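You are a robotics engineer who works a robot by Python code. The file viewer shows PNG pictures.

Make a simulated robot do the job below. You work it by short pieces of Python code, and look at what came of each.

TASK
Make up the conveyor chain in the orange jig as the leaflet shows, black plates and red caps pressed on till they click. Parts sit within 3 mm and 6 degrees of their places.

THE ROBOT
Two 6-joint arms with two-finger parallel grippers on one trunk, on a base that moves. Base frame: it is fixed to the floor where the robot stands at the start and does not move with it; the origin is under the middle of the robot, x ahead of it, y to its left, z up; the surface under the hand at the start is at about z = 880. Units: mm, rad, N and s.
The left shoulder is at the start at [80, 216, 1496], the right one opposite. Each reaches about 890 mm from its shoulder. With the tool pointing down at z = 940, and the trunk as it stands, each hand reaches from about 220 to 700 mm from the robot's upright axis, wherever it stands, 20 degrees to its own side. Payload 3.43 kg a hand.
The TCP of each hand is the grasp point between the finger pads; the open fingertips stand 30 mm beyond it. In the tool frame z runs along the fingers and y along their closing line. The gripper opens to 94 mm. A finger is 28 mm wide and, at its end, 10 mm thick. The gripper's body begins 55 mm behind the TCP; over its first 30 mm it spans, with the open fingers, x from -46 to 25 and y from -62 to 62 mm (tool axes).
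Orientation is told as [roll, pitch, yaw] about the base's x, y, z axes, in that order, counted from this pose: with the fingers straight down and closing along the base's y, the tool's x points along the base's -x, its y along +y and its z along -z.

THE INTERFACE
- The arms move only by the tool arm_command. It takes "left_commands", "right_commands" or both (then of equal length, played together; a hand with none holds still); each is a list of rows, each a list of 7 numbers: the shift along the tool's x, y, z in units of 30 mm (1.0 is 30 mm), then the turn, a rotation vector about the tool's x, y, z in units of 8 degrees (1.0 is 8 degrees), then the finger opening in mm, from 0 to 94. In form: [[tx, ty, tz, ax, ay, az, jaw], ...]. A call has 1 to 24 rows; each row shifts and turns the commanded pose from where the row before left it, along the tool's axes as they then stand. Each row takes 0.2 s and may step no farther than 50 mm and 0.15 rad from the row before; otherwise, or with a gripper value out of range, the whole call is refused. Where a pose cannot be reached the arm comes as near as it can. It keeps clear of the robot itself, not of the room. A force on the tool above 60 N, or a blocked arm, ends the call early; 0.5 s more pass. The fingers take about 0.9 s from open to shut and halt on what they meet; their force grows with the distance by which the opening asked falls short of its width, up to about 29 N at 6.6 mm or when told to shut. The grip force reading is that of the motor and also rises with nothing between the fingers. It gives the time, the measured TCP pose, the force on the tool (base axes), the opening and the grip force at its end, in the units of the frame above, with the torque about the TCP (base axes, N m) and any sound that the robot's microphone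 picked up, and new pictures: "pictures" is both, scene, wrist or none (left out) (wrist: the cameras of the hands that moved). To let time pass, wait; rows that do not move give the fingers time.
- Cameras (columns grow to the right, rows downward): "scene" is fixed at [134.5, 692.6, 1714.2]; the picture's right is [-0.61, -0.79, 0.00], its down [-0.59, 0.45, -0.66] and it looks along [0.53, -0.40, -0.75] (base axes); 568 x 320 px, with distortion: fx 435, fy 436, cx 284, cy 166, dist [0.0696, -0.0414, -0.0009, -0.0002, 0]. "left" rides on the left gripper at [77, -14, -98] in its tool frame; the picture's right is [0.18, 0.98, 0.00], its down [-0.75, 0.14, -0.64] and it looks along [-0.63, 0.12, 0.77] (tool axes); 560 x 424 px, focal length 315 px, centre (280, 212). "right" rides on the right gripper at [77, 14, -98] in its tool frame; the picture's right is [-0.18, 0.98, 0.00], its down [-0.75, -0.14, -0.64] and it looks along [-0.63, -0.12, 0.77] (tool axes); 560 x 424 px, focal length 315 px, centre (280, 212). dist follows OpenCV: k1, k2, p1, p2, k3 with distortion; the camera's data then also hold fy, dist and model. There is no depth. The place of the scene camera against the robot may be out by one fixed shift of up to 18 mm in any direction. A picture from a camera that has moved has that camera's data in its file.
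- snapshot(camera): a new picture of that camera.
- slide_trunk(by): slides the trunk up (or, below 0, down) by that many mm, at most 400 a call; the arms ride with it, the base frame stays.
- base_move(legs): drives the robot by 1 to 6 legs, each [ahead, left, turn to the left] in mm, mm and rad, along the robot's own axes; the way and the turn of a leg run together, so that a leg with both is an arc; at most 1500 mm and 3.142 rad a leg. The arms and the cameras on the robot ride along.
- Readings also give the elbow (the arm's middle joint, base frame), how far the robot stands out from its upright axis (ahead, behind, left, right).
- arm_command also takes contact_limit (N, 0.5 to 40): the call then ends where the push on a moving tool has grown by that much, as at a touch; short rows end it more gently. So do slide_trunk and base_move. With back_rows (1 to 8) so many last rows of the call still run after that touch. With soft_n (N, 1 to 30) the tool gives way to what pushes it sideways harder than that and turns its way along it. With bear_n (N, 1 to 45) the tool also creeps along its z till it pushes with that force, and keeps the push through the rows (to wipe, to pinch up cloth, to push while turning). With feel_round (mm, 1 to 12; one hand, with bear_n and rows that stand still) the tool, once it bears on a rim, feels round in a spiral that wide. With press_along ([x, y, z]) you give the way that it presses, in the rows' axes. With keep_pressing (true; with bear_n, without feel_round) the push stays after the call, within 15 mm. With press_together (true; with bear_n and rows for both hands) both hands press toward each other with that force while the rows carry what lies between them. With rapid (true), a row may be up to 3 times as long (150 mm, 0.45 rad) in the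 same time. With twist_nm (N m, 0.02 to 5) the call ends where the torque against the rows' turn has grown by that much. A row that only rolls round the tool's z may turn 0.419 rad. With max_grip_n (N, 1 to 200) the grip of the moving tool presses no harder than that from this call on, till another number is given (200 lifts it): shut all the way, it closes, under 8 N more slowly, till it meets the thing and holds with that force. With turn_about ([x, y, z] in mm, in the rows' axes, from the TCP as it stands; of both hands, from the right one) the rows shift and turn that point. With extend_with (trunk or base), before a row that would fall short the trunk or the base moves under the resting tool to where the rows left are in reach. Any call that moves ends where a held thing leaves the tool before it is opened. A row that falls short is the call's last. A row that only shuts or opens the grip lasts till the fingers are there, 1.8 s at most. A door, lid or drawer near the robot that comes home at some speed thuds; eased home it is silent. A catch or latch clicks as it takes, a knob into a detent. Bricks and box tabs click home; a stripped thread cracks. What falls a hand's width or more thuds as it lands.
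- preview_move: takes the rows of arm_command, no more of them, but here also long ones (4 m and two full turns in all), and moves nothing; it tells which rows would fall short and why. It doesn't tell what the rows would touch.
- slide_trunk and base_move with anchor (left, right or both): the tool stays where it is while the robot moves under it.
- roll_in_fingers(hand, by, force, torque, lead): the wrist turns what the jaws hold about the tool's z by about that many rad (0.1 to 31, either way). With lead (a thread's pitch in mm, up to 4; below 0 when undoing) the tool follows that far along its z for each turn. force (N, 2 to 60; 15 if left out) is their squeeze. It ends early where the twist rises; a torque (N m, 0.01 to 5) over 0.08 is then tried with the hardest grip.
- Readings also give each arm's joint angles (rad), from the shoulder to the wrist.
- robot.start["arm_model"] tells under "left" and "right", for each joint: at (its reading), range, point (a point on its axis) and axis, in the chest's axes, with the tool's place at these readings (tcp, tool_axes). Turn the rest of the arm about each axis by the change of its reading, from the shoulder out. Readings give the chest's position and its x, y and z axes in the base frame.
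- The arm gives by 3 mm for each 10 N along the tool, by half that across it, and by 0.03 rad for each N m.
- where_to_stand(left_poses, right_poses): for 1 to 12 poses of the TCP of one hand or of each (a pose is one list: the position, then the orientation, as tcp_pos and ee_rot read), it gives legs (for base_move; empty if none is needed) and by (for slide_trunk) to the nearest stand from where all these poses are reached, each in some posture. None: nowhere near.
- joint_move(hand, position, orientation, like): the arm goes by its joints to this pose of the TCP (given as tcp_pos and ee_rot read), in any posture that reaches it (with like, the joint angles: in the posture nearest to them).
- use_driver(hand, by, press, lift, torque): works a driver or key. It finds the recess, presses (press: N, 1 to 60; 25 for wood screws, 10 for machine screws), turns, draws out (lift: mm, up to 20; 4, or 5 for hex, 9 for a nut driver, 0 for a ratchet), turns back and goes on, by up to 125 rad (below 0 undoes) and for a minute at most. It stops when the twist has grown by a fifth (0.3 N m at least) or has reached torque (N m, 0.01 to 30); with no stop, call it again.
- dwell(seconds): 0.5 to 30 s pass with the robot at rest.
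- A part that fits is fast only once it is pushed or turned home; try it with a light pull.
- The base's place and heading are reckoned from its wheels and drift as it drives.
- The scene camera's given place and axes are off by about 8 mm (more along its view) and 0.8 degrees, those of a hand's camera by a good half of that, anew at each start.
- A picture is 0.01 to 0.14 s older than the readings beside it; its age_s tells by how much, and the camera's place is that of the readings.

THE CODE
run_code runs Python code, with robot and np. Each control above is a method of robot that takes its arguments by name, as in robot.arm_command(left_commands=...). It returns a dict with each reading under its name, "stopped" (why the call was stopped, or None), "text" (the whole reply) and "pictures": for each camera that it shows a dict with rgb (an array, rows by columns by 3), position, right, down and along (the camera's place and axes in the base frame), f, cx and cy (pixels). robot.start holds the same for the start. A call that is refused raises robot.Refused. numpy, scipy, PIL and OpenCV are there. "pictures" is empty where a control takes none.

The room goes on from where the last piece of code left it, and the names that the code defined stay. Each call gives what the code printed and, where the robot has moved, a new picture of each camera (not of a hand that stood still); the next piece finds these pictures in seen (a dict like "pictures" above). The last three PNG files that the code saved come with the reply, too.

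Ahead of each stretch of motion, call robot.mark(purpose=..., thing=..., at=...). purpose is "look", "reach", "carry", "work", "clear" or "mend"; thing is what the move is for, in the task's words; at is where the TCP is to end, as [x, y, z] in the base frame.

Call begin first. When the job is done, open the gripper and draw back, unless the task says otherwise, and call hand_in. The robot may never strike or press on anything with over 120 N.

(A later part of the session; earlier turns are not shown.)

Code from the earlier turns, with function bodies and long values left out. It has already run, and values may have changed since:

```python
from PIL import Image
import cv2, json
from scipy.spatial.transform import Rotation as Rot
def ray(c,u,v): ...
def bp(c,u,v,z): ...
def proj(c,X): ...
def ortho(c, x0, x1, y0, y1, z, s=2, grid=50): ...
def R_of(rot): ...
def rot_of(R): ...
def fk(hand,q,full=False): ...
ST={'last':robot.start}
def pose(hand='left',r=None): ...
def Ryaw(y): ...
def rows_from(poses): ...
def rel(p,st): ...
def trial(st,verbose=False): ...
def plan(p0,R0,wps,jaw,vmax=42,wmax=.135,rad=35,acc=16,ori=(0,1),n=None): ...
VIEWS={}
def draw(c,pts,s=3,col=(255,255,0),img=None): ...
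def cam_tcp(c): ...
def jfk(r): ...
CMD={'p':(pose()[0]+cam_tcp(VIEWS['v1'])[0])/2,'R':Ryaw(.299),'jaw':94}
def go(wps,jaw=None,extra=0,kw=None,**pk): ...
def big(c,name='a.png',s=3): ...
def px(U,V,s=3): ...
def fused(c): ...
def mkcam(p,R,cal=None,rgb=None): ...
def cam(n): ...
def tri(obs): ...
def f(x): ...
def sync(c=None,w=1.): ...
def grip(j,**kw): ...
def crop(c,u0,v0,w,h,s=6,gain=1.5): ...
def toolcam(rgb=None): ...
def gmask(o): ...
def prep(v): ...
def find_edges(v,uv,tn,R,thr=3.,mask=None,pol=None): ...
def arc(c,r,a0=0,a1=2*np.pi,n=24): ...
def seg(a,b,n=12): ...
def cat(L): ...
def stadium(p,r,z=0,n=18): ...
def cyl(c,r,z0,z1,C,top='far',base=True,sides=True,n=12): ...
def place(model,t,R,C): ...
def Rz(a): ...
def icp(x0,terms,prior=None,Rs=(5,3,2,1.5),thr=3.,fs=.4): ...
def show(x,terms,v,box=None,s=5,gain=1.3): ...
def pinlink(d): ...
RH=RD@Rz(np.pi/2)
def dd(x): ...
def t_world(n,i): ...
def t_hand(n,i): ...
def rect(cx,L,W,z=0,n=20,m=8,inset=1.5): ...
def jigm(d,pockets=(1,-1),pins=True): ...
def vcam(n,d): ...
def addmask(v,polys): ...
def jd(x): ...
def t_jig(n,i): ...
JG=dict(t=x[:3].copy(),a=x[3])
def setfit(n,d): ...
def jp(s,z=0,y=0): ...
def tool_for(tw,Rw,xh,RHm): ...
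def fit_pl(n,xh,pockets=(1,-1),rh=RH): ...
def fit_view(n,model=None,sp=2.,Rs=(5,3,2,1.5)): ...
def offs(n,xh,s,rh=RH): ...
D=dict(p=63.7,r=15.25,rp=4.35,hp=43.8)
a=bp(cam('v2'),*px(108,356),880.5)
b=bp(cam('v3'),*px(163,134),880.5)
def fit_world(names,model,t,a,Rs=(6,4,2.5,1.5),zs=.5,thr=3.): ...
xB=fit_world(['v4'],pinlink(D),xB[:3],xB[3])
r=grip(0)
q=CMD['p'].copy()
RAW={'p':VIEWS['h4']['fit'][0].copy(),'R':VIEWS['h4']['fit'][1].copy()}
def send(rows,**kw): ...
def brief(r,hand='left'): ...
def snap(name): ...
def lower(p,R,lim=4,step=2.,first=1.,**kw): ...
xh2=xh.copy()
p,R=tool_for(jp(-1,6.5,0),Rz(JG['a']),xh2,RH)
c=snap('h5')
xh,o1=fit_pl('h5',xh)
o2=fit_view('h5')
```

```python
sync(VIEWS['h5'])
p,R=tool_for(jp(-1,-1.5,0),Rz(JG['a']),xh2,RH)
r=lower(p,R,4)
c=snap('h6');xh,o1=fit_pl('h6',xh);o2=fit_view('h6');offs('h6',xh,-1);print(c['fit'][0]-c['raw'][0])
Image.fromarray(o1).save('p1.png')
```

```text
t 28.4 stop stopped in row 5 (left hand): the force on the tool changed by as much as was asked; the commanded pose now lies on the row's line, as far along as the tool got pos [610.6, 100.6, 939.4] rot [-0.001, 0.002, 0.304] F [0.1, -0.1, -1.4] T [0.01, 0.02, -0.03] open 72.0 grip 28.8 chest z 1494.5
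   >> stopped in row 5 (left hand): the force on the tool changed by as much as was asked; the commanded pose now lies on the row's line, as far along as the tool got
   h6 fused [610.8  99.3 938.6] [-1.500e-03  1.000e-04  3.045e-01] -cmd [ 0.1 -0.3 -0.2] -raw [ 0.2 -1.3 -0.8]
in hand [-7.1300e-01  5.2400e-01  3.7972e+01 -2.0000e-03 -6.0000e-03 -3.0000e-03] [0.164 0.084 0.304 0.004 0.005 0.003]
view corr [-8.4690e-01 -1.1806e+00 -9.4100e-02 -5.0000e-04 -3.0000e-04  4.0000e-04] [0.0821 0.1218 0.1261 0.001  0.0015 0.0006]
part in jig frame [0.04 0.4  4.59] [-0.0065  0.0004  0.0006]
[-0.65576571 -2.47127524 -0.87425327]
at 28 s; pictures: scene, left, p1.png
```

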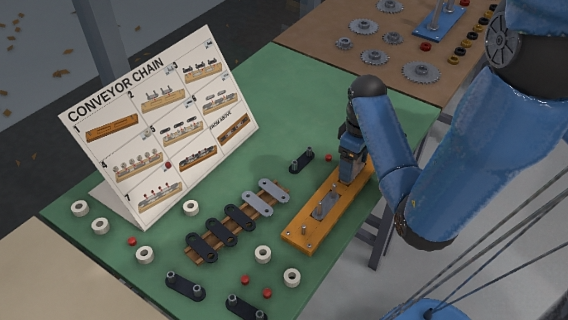

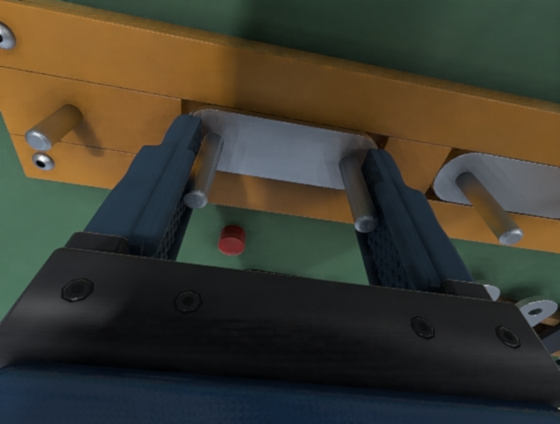

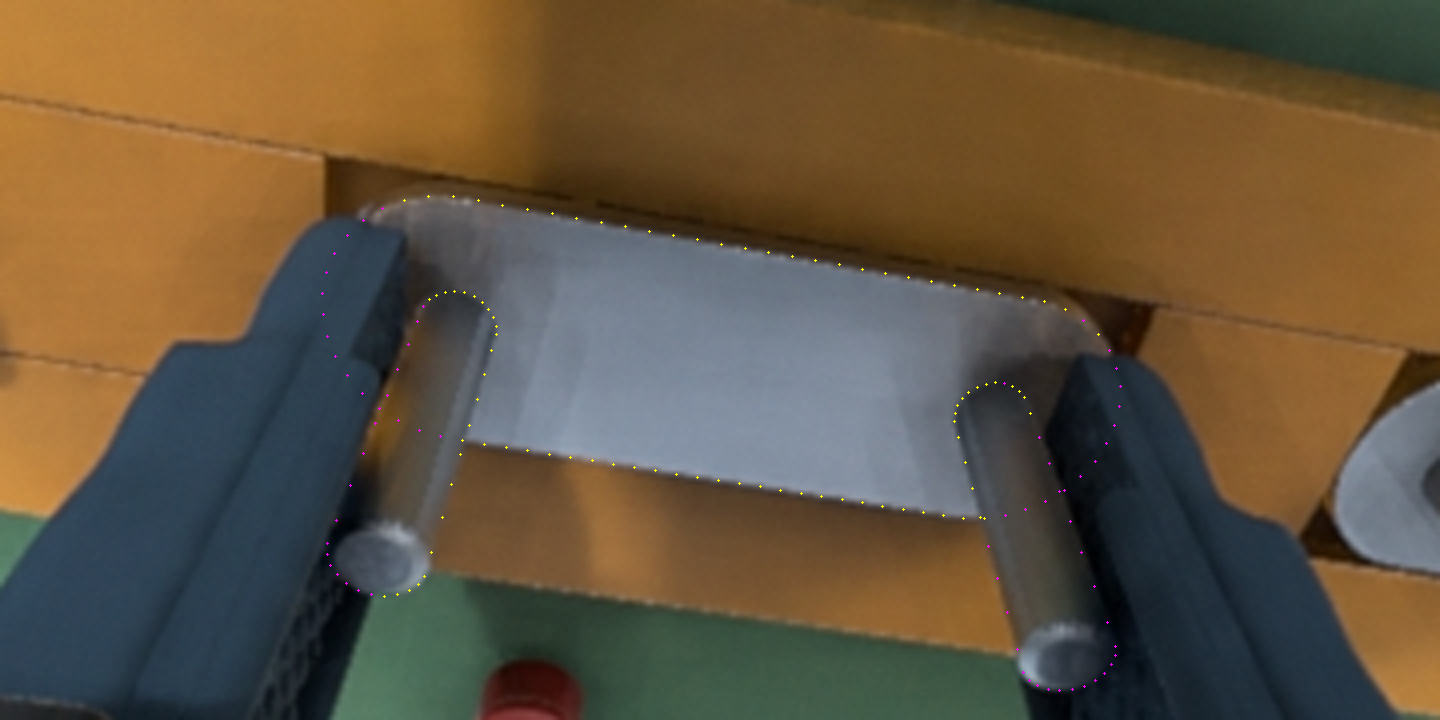

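```python
CMD['p']=VIEWS['h6']['fit'][0].copy();CMD['R']=R
p,R=tool_for(jp(-1,-1.5,-.15),Rz(JG['a']),xh2,RH)
r=lower(p,R,5,first=0,step=1.5)
c=snap('h7');xh,o1=fit_pl('h7',xh);o2=fit_view('h7');offs('h7',xh,-1);print(c['fit'][0]-c['raw'][0])
Image.fromarray(o1).save('p1.png')
```

```text
t 29.6 stop stopped in row 4 (left hand): the force on the tool changed by as much as was asked; the commanded pose now lies on the row's line, as far along as the tool got pos [610.7, 100.6, 939.4] rot [-0.001, 0.002, 0.304] F [0.2, 0.2, -0.5] T [0.01, -0.01, -0.04] open 72.0 grip 28.6 chest z 1494.5
   >> stopped in row 4 (left hand): the force on the tool changed by as much as was asked; the commanded pose now lies on the row's line, as far along as the tool got
   h7 fused [610.7  99.5 938.5] [-0.0011  0.0004  0.3045] -cmd [ 0.2 -0.4 -0.1] -raw [ 0.  -1.1 -0.9]
in hand [-7.2300e-01  5.1800e-01  3.7999e+01 -1.0000e-03 -7.0000e-03 -3.0000e-03] [0.166 0.084 0.304 0.004 0.005 0.003]
view corr [-6.444e-01 -1.335e+00  1.154e-01 -2.000e-04 -5.000e-04  4.000e-04] [0.083  0.1245 0.1286 0.001  0.0015 0.0006]
part in jig frame [-0.    0.25  4.63] [-0.0068  0.0002  0.0007]
[-0.5947628  -2.48474774 -0.81486149]
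at 30 s; pictures: scene, p1.png
```

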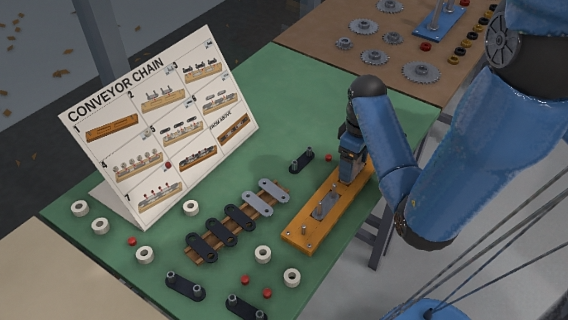

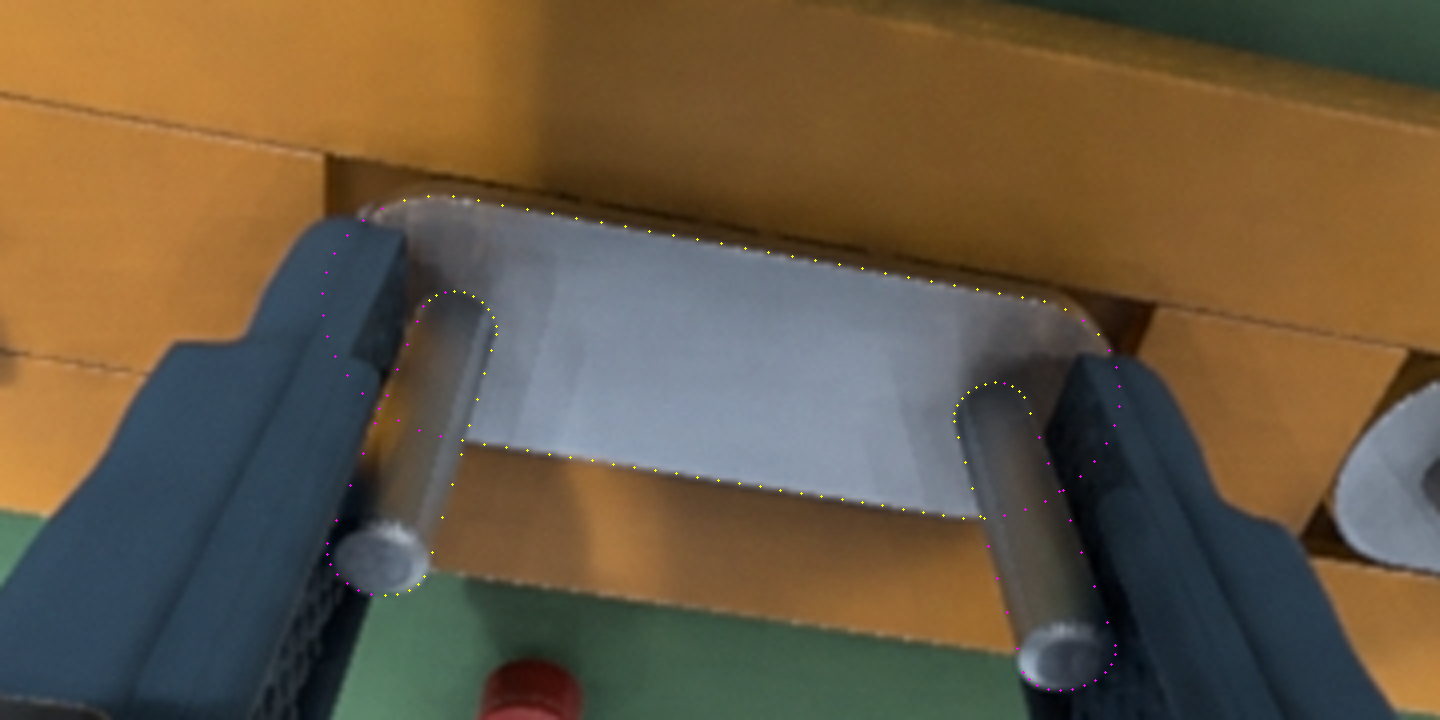

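```python
Image.fromarray(np.vstack([crop(VIEWS['h7'],170,90,110,50,14,2.2),crop(VIEWS['h7'],290,110,110,50,14,2.2)])).save('z1.png')
def rectify(c,t,R,x0,x1,y0,y1,s=14,gain=2.):
    X,Y=np.meshgrid(np.arange(x0,x1,1/s),np.arange(y1,y0,-1/s));P=np.stack([X.ravel(),Y.ravel(),0*X.ravel()],1)@R.T+t
    uv=proj(c,P).reshape(*X.shape,2).astype(np.float32)
    return np.clip(cv2.remap(c['rgb'],uv[...,0],uv[...,1],cv2.INTER_CUBIC)*gain,0,255).astype(np.uint8)
import matplotlib
for n,s in(('h7',-1),('h3',1),('h4',-1)):
    o=rectify(cam(n),jp(s),Rz(JG['a']),-15,15,-22,22,s=4,gain=1).astype(float).mean(1)
    ys=np.arange(22,-22,-.25);print(n,[(float(y),int(v[0]),int(v[2])) for y,v in zip(ys,o) if 12<y<17.5 or -19<y<-14])
```

```text
Traceback (most recent call last):
  File "code27", line 7, in <module>
    import matplotlib
ModuleNotFoundError: No module named 'matplotlib'
at 30 s; pictures: z1.png
```

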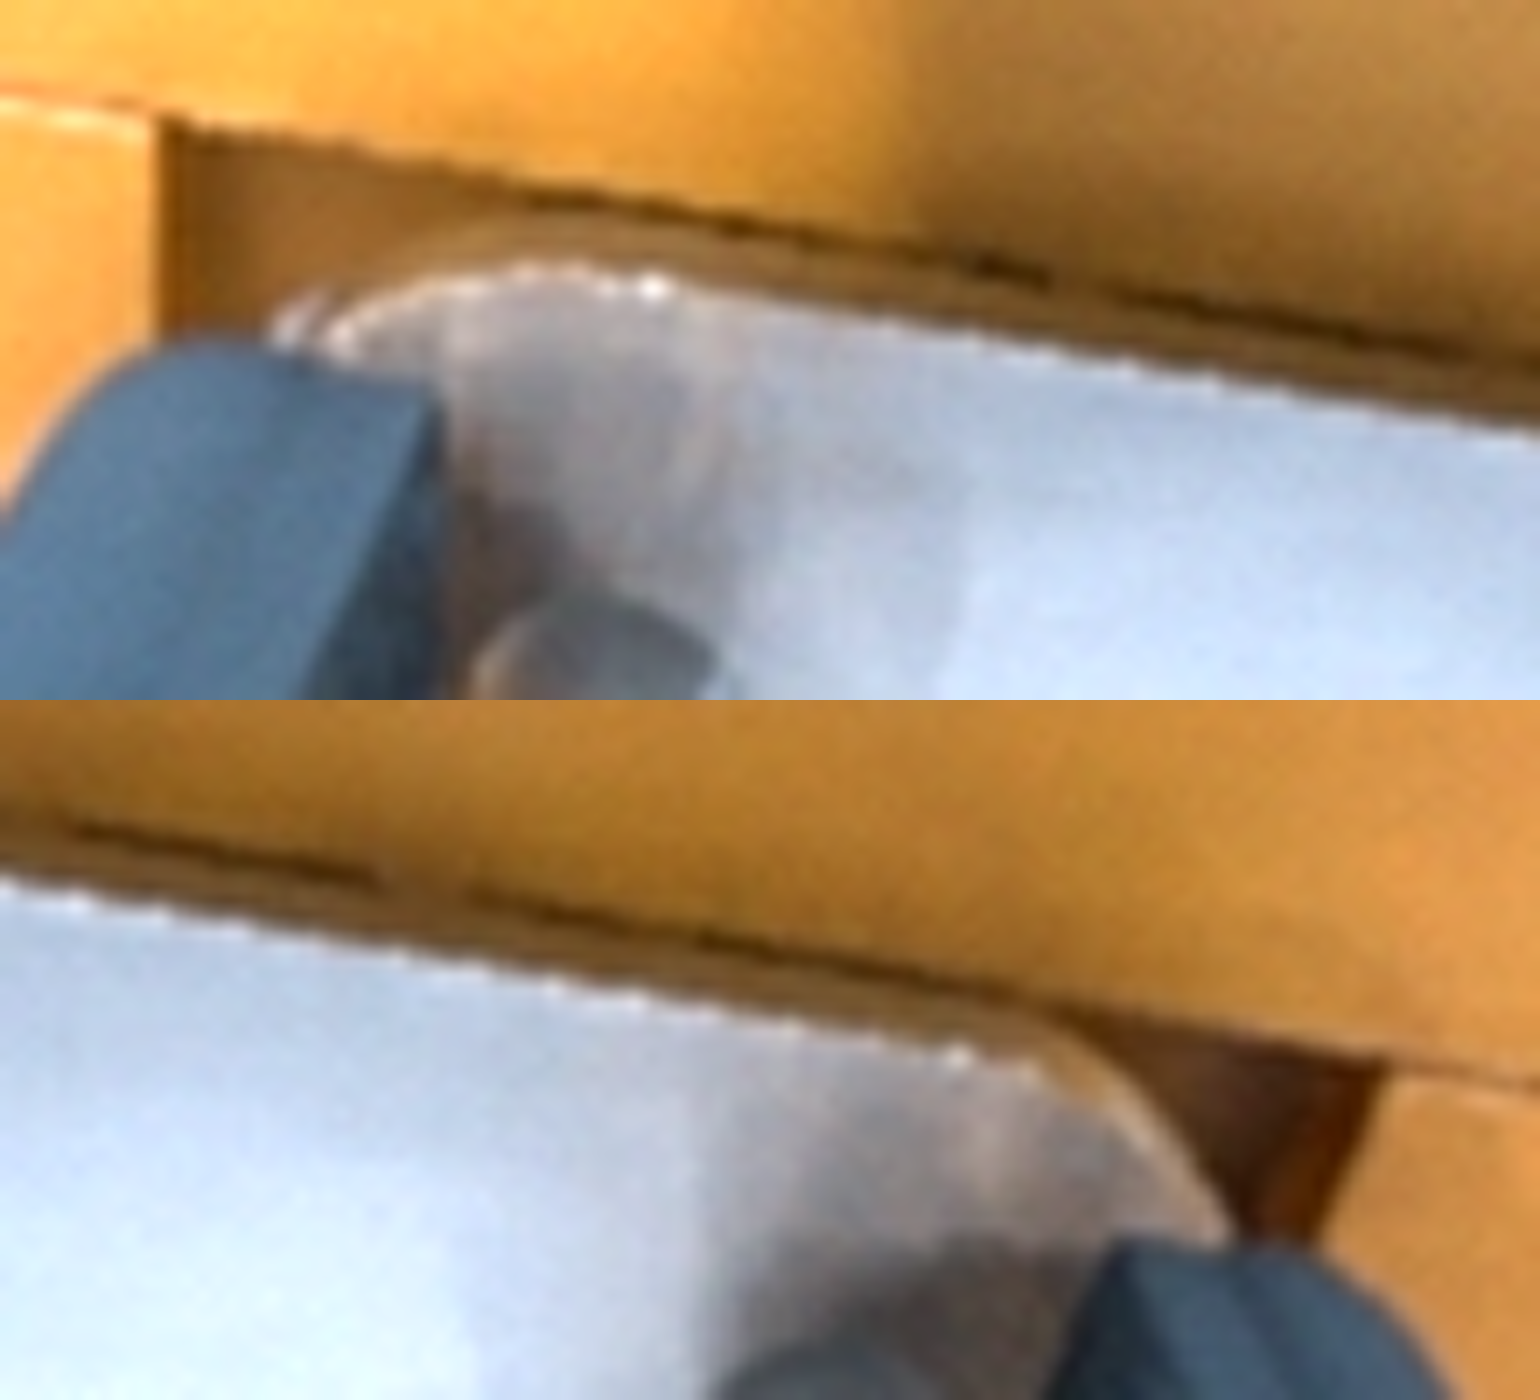

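```python
r=send([[-.4/30,0,0,0,0,0,0],[-.4/30,0,0,0,0,0,0],[-.2/30,0,0,0,0,0,0]]+[[0,0,0,0,0,0,0]]*5,bear_n=3);sync()
c=snap('h8');xh,o1=fit_pl('h8',xh);o2=fit_view('h8');offs('h8',xh,-1)
Image.fromarray(o1).save('p1.png')
```

```text
t 31.5 stop None pos [611.5, 98.7, 936.6] rot [-0.001, 0.002, 0.304] F [-0.5, 0.2, -2.0] T [-0.03, 0.02, 0.0] open 72.0 grip 28.8 chest z 1494.5
   h8 fused [611.1  98.8 936.1] [-0.0012  0.0012  0.3045] -cmd [ 0.2 -0.1 -0.2] -raw [-0.4  0.1 -0.5]
in hand [-7.010e-01  5.210e-01  3.796e+01 -2.000e-03 -6.000e-03 -4.000e-03] [0.164 0.083 0.303 0.004 0.005 0.003]
view corr [-9.611e-01 -6.000e-01  5.839e-01  1.000e-04 -6.000e-04  2.000e-04] [0.0793 0.1201 0.1255 0.001  0.0015 0.0006]
part in jig frame [0.08 0.18 2.8 ] [-0.0053 -0.0012  0.001 ]
at 32 s; pictures: scene, p1.png
```

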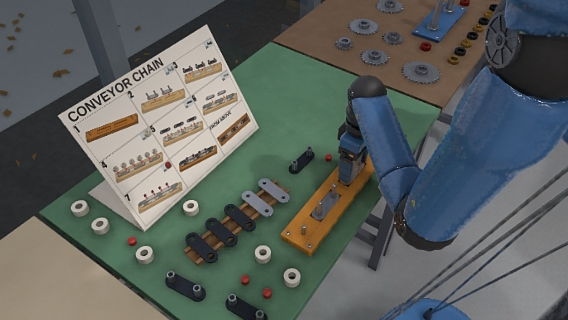

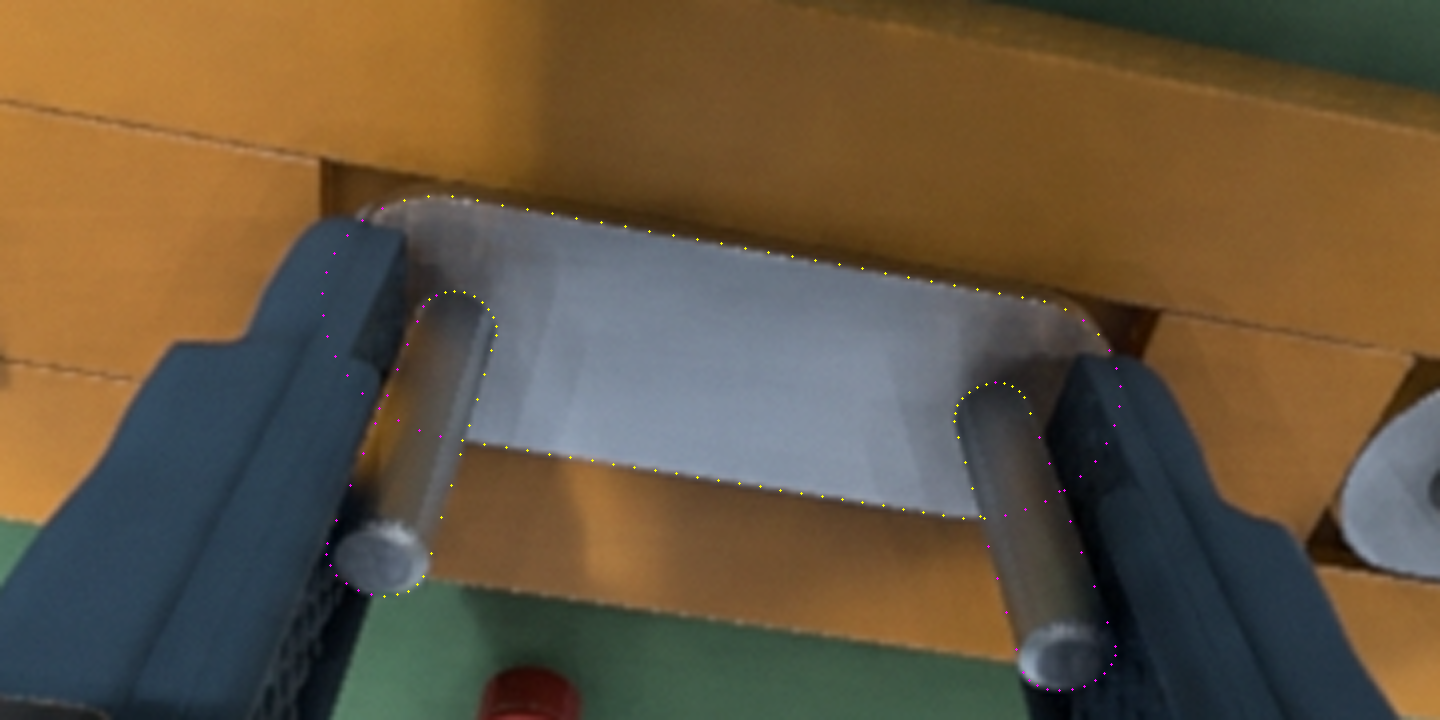

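```python
r=lower(CMD['p']+[0,0,-4.5],CMD['R'],5,first=1,step=1.5)
c=snap('h9');xh,o1=fit_pl('h9',xh);o2=fit_view('h9');offs('h9',xh,-1)
Image.fromarray(o1).save('p1.png')
```

```text
t 32.5 stop None pos [612.4, 99.9, 933.6] rot [-0.001, 0.002, 0.304] F [-0.2, -0.8, -0.6] T [0.04, 0.04, 0.01] open 72.0 grip 29.2 chest z 1494.6
   h9 fused [612.2  99.1 933.2] [-8.000e-04  3.000e-04  3.057e-01] -cmd [1.3 0.2 1.4] -raw [0.7 0.4 1.1]
in hand [-8.0300e-01  5.5000e-01  3.8215e+01 -5.0000e-03  5.0000e-03 -5.0000e-03] [0.192 0.088 0.359 0.004 0.006 0.003]
view corr [-1.3829e+00 -9.5880e-01  3.2880e-01 -8.0000e-04 -6.0000e-04 -7.0000e-04] [0.0776 0.1166 0.1222 0.001  0.0015 0.0006]
part in jig frame [-0.21 -0.54 -0.64] [ 0.0046 -0.0036  0.0027]
at 32 s; pictures: scene, left, p1.png
```

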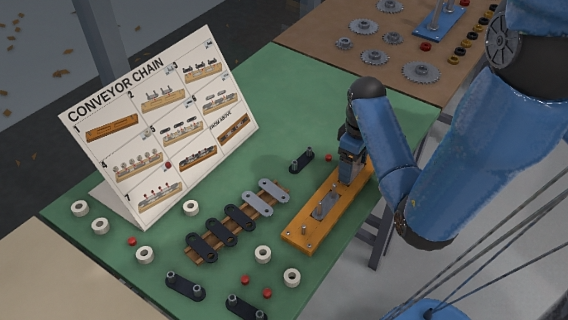

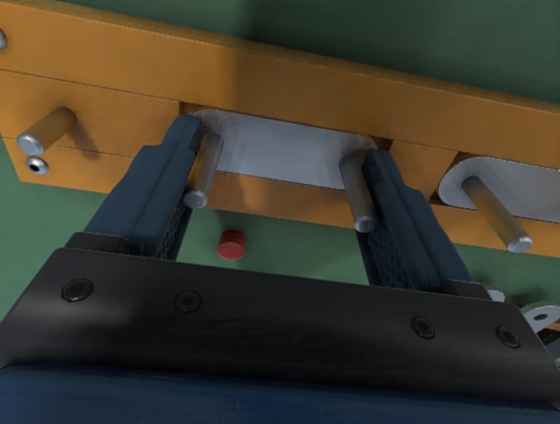

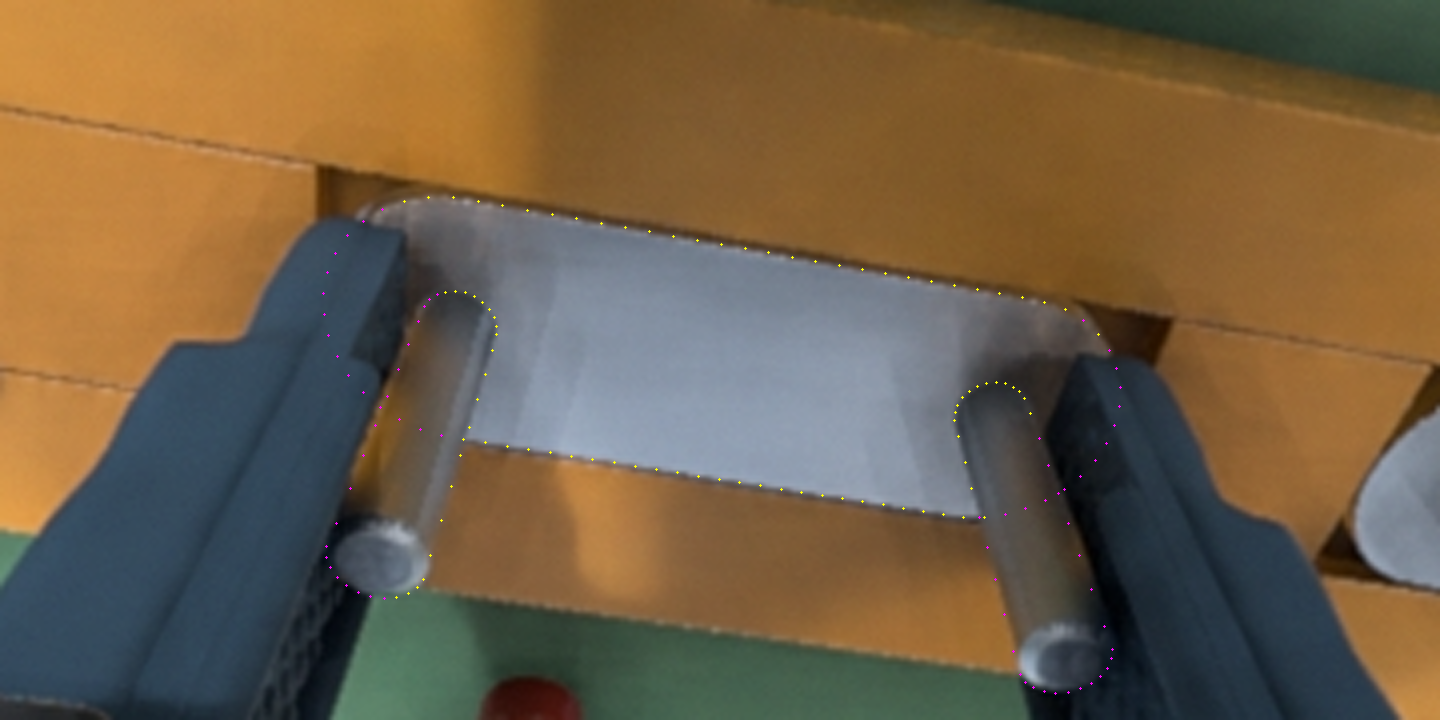

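```python
def sil_stadium(p,r,t,C,n=18):
    P,Tn=stadium(p,r,0,n);nr=np.stack([Tn[:,1],-Tn[:,0]],1)
    P[:,2]=np.where(((C[:2]-P[:,:2])*nr).sum(1)>0,-t,0);return P,Tn
def unocc(P,Tn,C,cyls):
    """push points hidden behind upright cylinders (x,y,r,z0,z1) far out of the picture"""
    P=P.copy();hid=np.zeros(len(P),bool)
    for (x,y,r,z0,z1) in cyls:
        d=C-P;t0=np.clip((z0-P[:,2])/d[:,2],0,1);t1=np.clip((z1-P[:,2])/d[:,2],0,1)
        t=np.clip(((np.array([x,y])-P[:,:2])*d[:,:2]).sum(1)/(d[:,:2]**2).sum(1),t0,t1)
        hid|=(np.linalg.norm(P[:,:2]+t[:,None]*d[:,:2]-[x,y],axis=1)<r+.8)&(t1>t0)
    return hid
def bushlink(d):
    def f(C):
        L=[sil_stadium(d['p'],d['r'],d['t'],C)]
        for s in(1,-1):
            c=np.array([s*d['p']/2,0]);L+=[cyl(c,d['rb'],0,d['hb'],C,top='all',n=14),arc([c[0],0,d['hb']],d['ri'],n=22)]
        return cat(L)
    return f
a=tri([(cam('v1'),px(46,520)),(cam('v4'),px(265,88))]);print(a)
b=bp(cam('v2'),*px(241,134),a[2]);print(b,np.linalg.norm(a-b))
DB=dict(p=63.7,r=15.2,t=4,rb=7.8,ri=5,hb=a[2]-880.7)
def bd(x): return dict(p=63.7,r=x[4],t=4,rb=x[5],ri=x[6],hb=x[7])
terms=[(VIEWS[n],(lambda c:lambda x:(c,*place(bushlink(bd(x)),x[:3],Rz(x[3]),c['position'])))(cam(n))) for n in('v1','v2','v4')]
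m=(a+b)/2
x=icp(np.r_[m[:2],880.7,np.arctan2(*(b-a)[[1,0]]),15.2,7.8,5,DB['hb']],terms,prior=lambda x:np.r_[(x[2]-880.7)/.3]);print(x.round(3),icp.sd.round(2))
xL=x[:4].copy();DB=bd(x)
robot.mark(purpose='clear',thing='second grey pin link',at=[611,99,990])
sync(VIEWS['h9']);grip(94)
robot.mark(purpose='reach',thing='first black bush link',at=[float(xL[0]),float(xL[1]),917])
p=CMD['p'].copy()
go([[p[0],p[1],992],[xL[0]-10,xL[1]-5,988],([xL[0],xL[1],955],Ryaw(xL[3]-np.pi/2))],rad=22,ori=('d',45,10),vmax=34)
c=snap('v5')
terms=[(VIEWS[n],(lambda c:lambda x:(c,*place(bushlink(bd(x)),x[:3],Rz(x[3]),c['position'])))(cam(n))) for n in('v5',)]
x=icp(x,terms,prior=lambda x:np.r_[(x[2]-880.7)/.5]);print(x.round(3),icp.sd.round(2))
Image.fromarray(show(x,terms,c,(160,40,240,150),7)).save('p1.png')
```

```text
[732.18391883 136.67409474 903.56334291]
[715.95743895 198.20530145 903.56334291] 63.634802172584905
[724.498 167.62  881.276   1.823  14.566   7.531   4.816  22.815] [0.06 0.08 0.15 0.   0.07 0.05 0.07 0.2 ]
t 33.2 stop None pos [612.4, 99.2, 932.7] rot [-0.001, 0.002, 0.304] F [-0.2, 0.0, 0.9] T [0.01, 0.04, 0.0] open 93.9 grip 0.1 chest z 1494.5
t 35.3 stop None pos [726.2, 169.1, 952.8] rot [0.001, 0.001, 0.252] F [0.5, -0.2, -0.3] T [0.03, -0.01, -0.01] open 93.9 grip 0.1 chest z 1494.5
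   v5 fused [724.8 169.3 952.7] [ 0.0003 -0.0003  0.2529] -cmd [ 0.3  1.7 -2.3] -raw [-0.5  1.2 -0.7]
[724.874 169.495 880.882   1.826  14.86    7.643   4.394  23.206] [0.1  0.06 0.25 0.   0.06 0.05 0.11 0.21]
at 35 s; pictures: scene, left, p1.png
```

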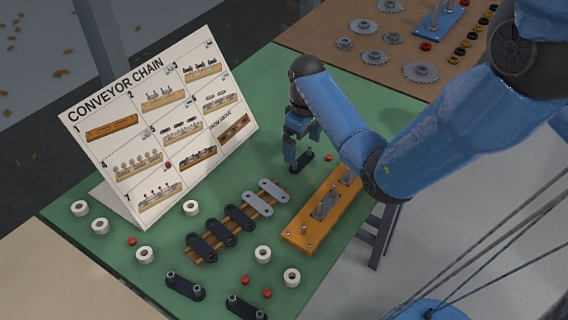

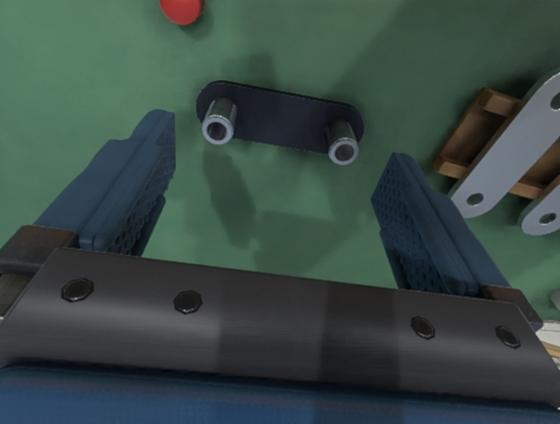

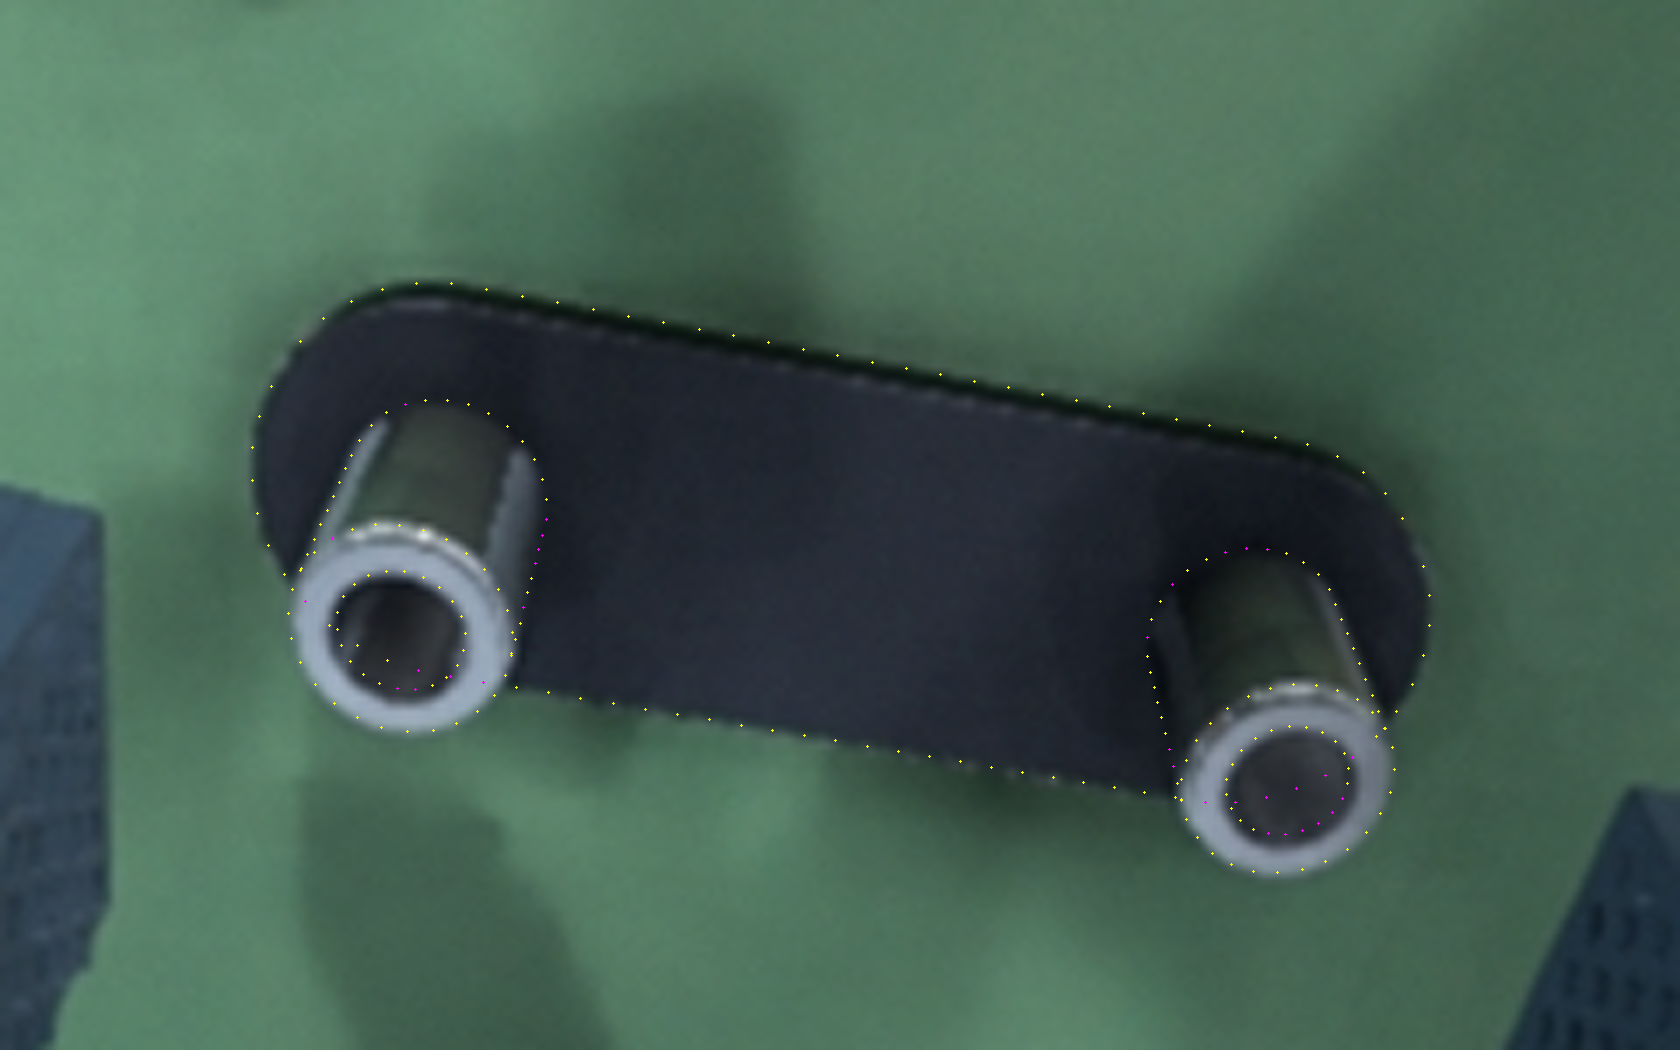

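```python
_fe=find_edges
def find_edges(v,uv,tn,R,thr=3.,mask=None,pol=None):
    bad=~np.isfinite(tn).all(1)|~np.isfinite(uv).all(1)|(np.abs(uv)>3000).any(1)
    E,n,ok=_fe(v,np.where(bad[:,None],0,uv),np.where(bad[:,None],1.,tn),R,thr,mask,pol);return E,n,ok&~bad
def hide(PT,C,cyls):
    P,Tn=PT;Tn=Tn.copy();Tn[unocc(P,Tn,C,cyls)]=np.nan;return P,Tn
def bushlink(d):
    def f(C):
        L=[hide(sil_stadium(d['p'],d['r'],d['t'],C),C,[(s*d['p']/2,0,d['rb'],0,d['hb']) for s in(1,-1)])]
        for s in(1,-1):
            c=np.array([s*d['p']/2,0]);L+=[cyl(c,d['rb'],0,d['hb']-.8,C,top='far',n=14),arc([c[0],0,d['hb']],d['ri'],n=26)]
        return cat(L)
    return f
x[6]=4.75;x[7]=24.5
x=icp(x,terms,prior=lambda x:np.r_[(x[2]-880.7)/.5],Rs=(2.5,2,1.5));print(x.round(3),icp.sd.round(2));DB=bd(x);xL=x[:4].copy()
Image.fromarray(show(x,terms,c,(160,40,240,150),5)).save('p0.png')
CMD['p']=CMD['p']+.6*(fused(c)[0]-CMD['p'])
go([([xL[0],xL[1],915],Ryaw(xL[3]-np.pi/2))],vmax=18,acc=9)
r=grip(0);assert 75<r['left_opening']<81
c=snap('g3')
def fit_hand(n,xh,model,rh=RH,box=(100,60,360,180),tilt=.02,Rs=(5,3,2,1.5),zs=3.):
    v=VIEWS[n];v.pop('mask',None);c=toolcam();z0=xh[2]
    terms=[(v,lambda x:(c,*place(model,x[:3],Rot.from_rotvec(x[3:6]).as_matrix()@rh,c['position'])))]
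    xh=icp(xh,terms,prior=lambda x:np.r_[x[3:5]/tilt,(x[2]-z0)/zs],Rs=Rs);print('in hand',[round(float(a),3) for a in xh],icp.sd.round(3))
    o=show(xh,terms,v,box,4)
    P,_=place(model,xh[:3],Rot.from_rotvec(xh[3:]).as_matrix()@rh,c['position'])
    m=np.zeros((424,560),np.uint8);cv2.fillConvexPoly(m,cv2.convexHull(np.round(proj(c,P)).astype(np.int32)),1)
    v['mask']=cv2.dilate(m,np.ones((7,7),np.uint8))|gmask(v['open'])
    return xh,o
xh,o1=fit_hand('g3',np.array([0,.5,34.5,0,0,0]),bushlink(DB))
p,R=tool_for(jp(-2,44+4+12),Rz(JG['a']),np.r_[xh[:3],0,0,xh[5]],RH);print(p)
robot.mark(purpose='carry',thing='first black bush link',at=[float(p[0]),float(p[1]),935])
q=CMD['p'].copy()
go([[q[0],q[1],1004],p+[0,0,14],(p,R)],rad=22,ori=('d',30,15),vmax=34,acc=12)
c=snap('b1');xh,o1=fit_hand('b1',xh,bushlink(DB));Image.fromarray(o1).save('p1.png');big(c,'p2.png')
```

```text
[724.834 169.436 881.021   1.827  14.849   7.441   4.705  24.451] [0.1  0.06 0.24 0.   0.06 0.06 0.05 0.18]
t 36.6 stop None pos [725.2, 171.1, 916.1] rot [0.001, 0.001, 0.252] F [-0.6, -0.6, -0.9] T [-0.01, 0.02, -0.04] open 93.9 grip 0.0 chest z 1494.5
t 37.7 stop None pos [725.3, 169.6, 913.7] rot [0.001, 0.001, 0.252] F [-0.3, 1.0, 0.4] T [-0.03, -0.01, 0.0] open 77.4 grip 29.4 chest z 1494.5
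   g3 fused [724.8 169.5 914.6] [ 0.0006 -0.0004  0.2521] -cmd [-0.   0.1 -0.4] -raw [-0.5  0.6 -0.2]
in hand [0.55, 0.362, 33.633, 0.001, 0.001, -0.002] [0.116 0.086 0.216 0.005 0.004 0.003]
[630.80396996  37.91935892 989.59086733]
t 40.2 stop None pos [631.4, 37.7, 990.5] rot [0.001, 0.003, 0.306] F [0.2, 0.3, -1.3] T [-0.01, 0.04, 0.01] open 77.4 grip 28.7 chest z 1494.5
   b1 fused [630.7  37.6 989.7] [0.0006 0.0027 0.3057] -cmd [-0.1 -0.3  0.1] -raw [-0.7  0.2  0.2]
in hand [0.531, 0.24, 33.636, 0.005, -0.001, -0.0] [0.113 0.088 0.204 0.005 0.003 0.003]
at 40 s; pictures: scene, left, p0.png, p1.png, p2.png
```

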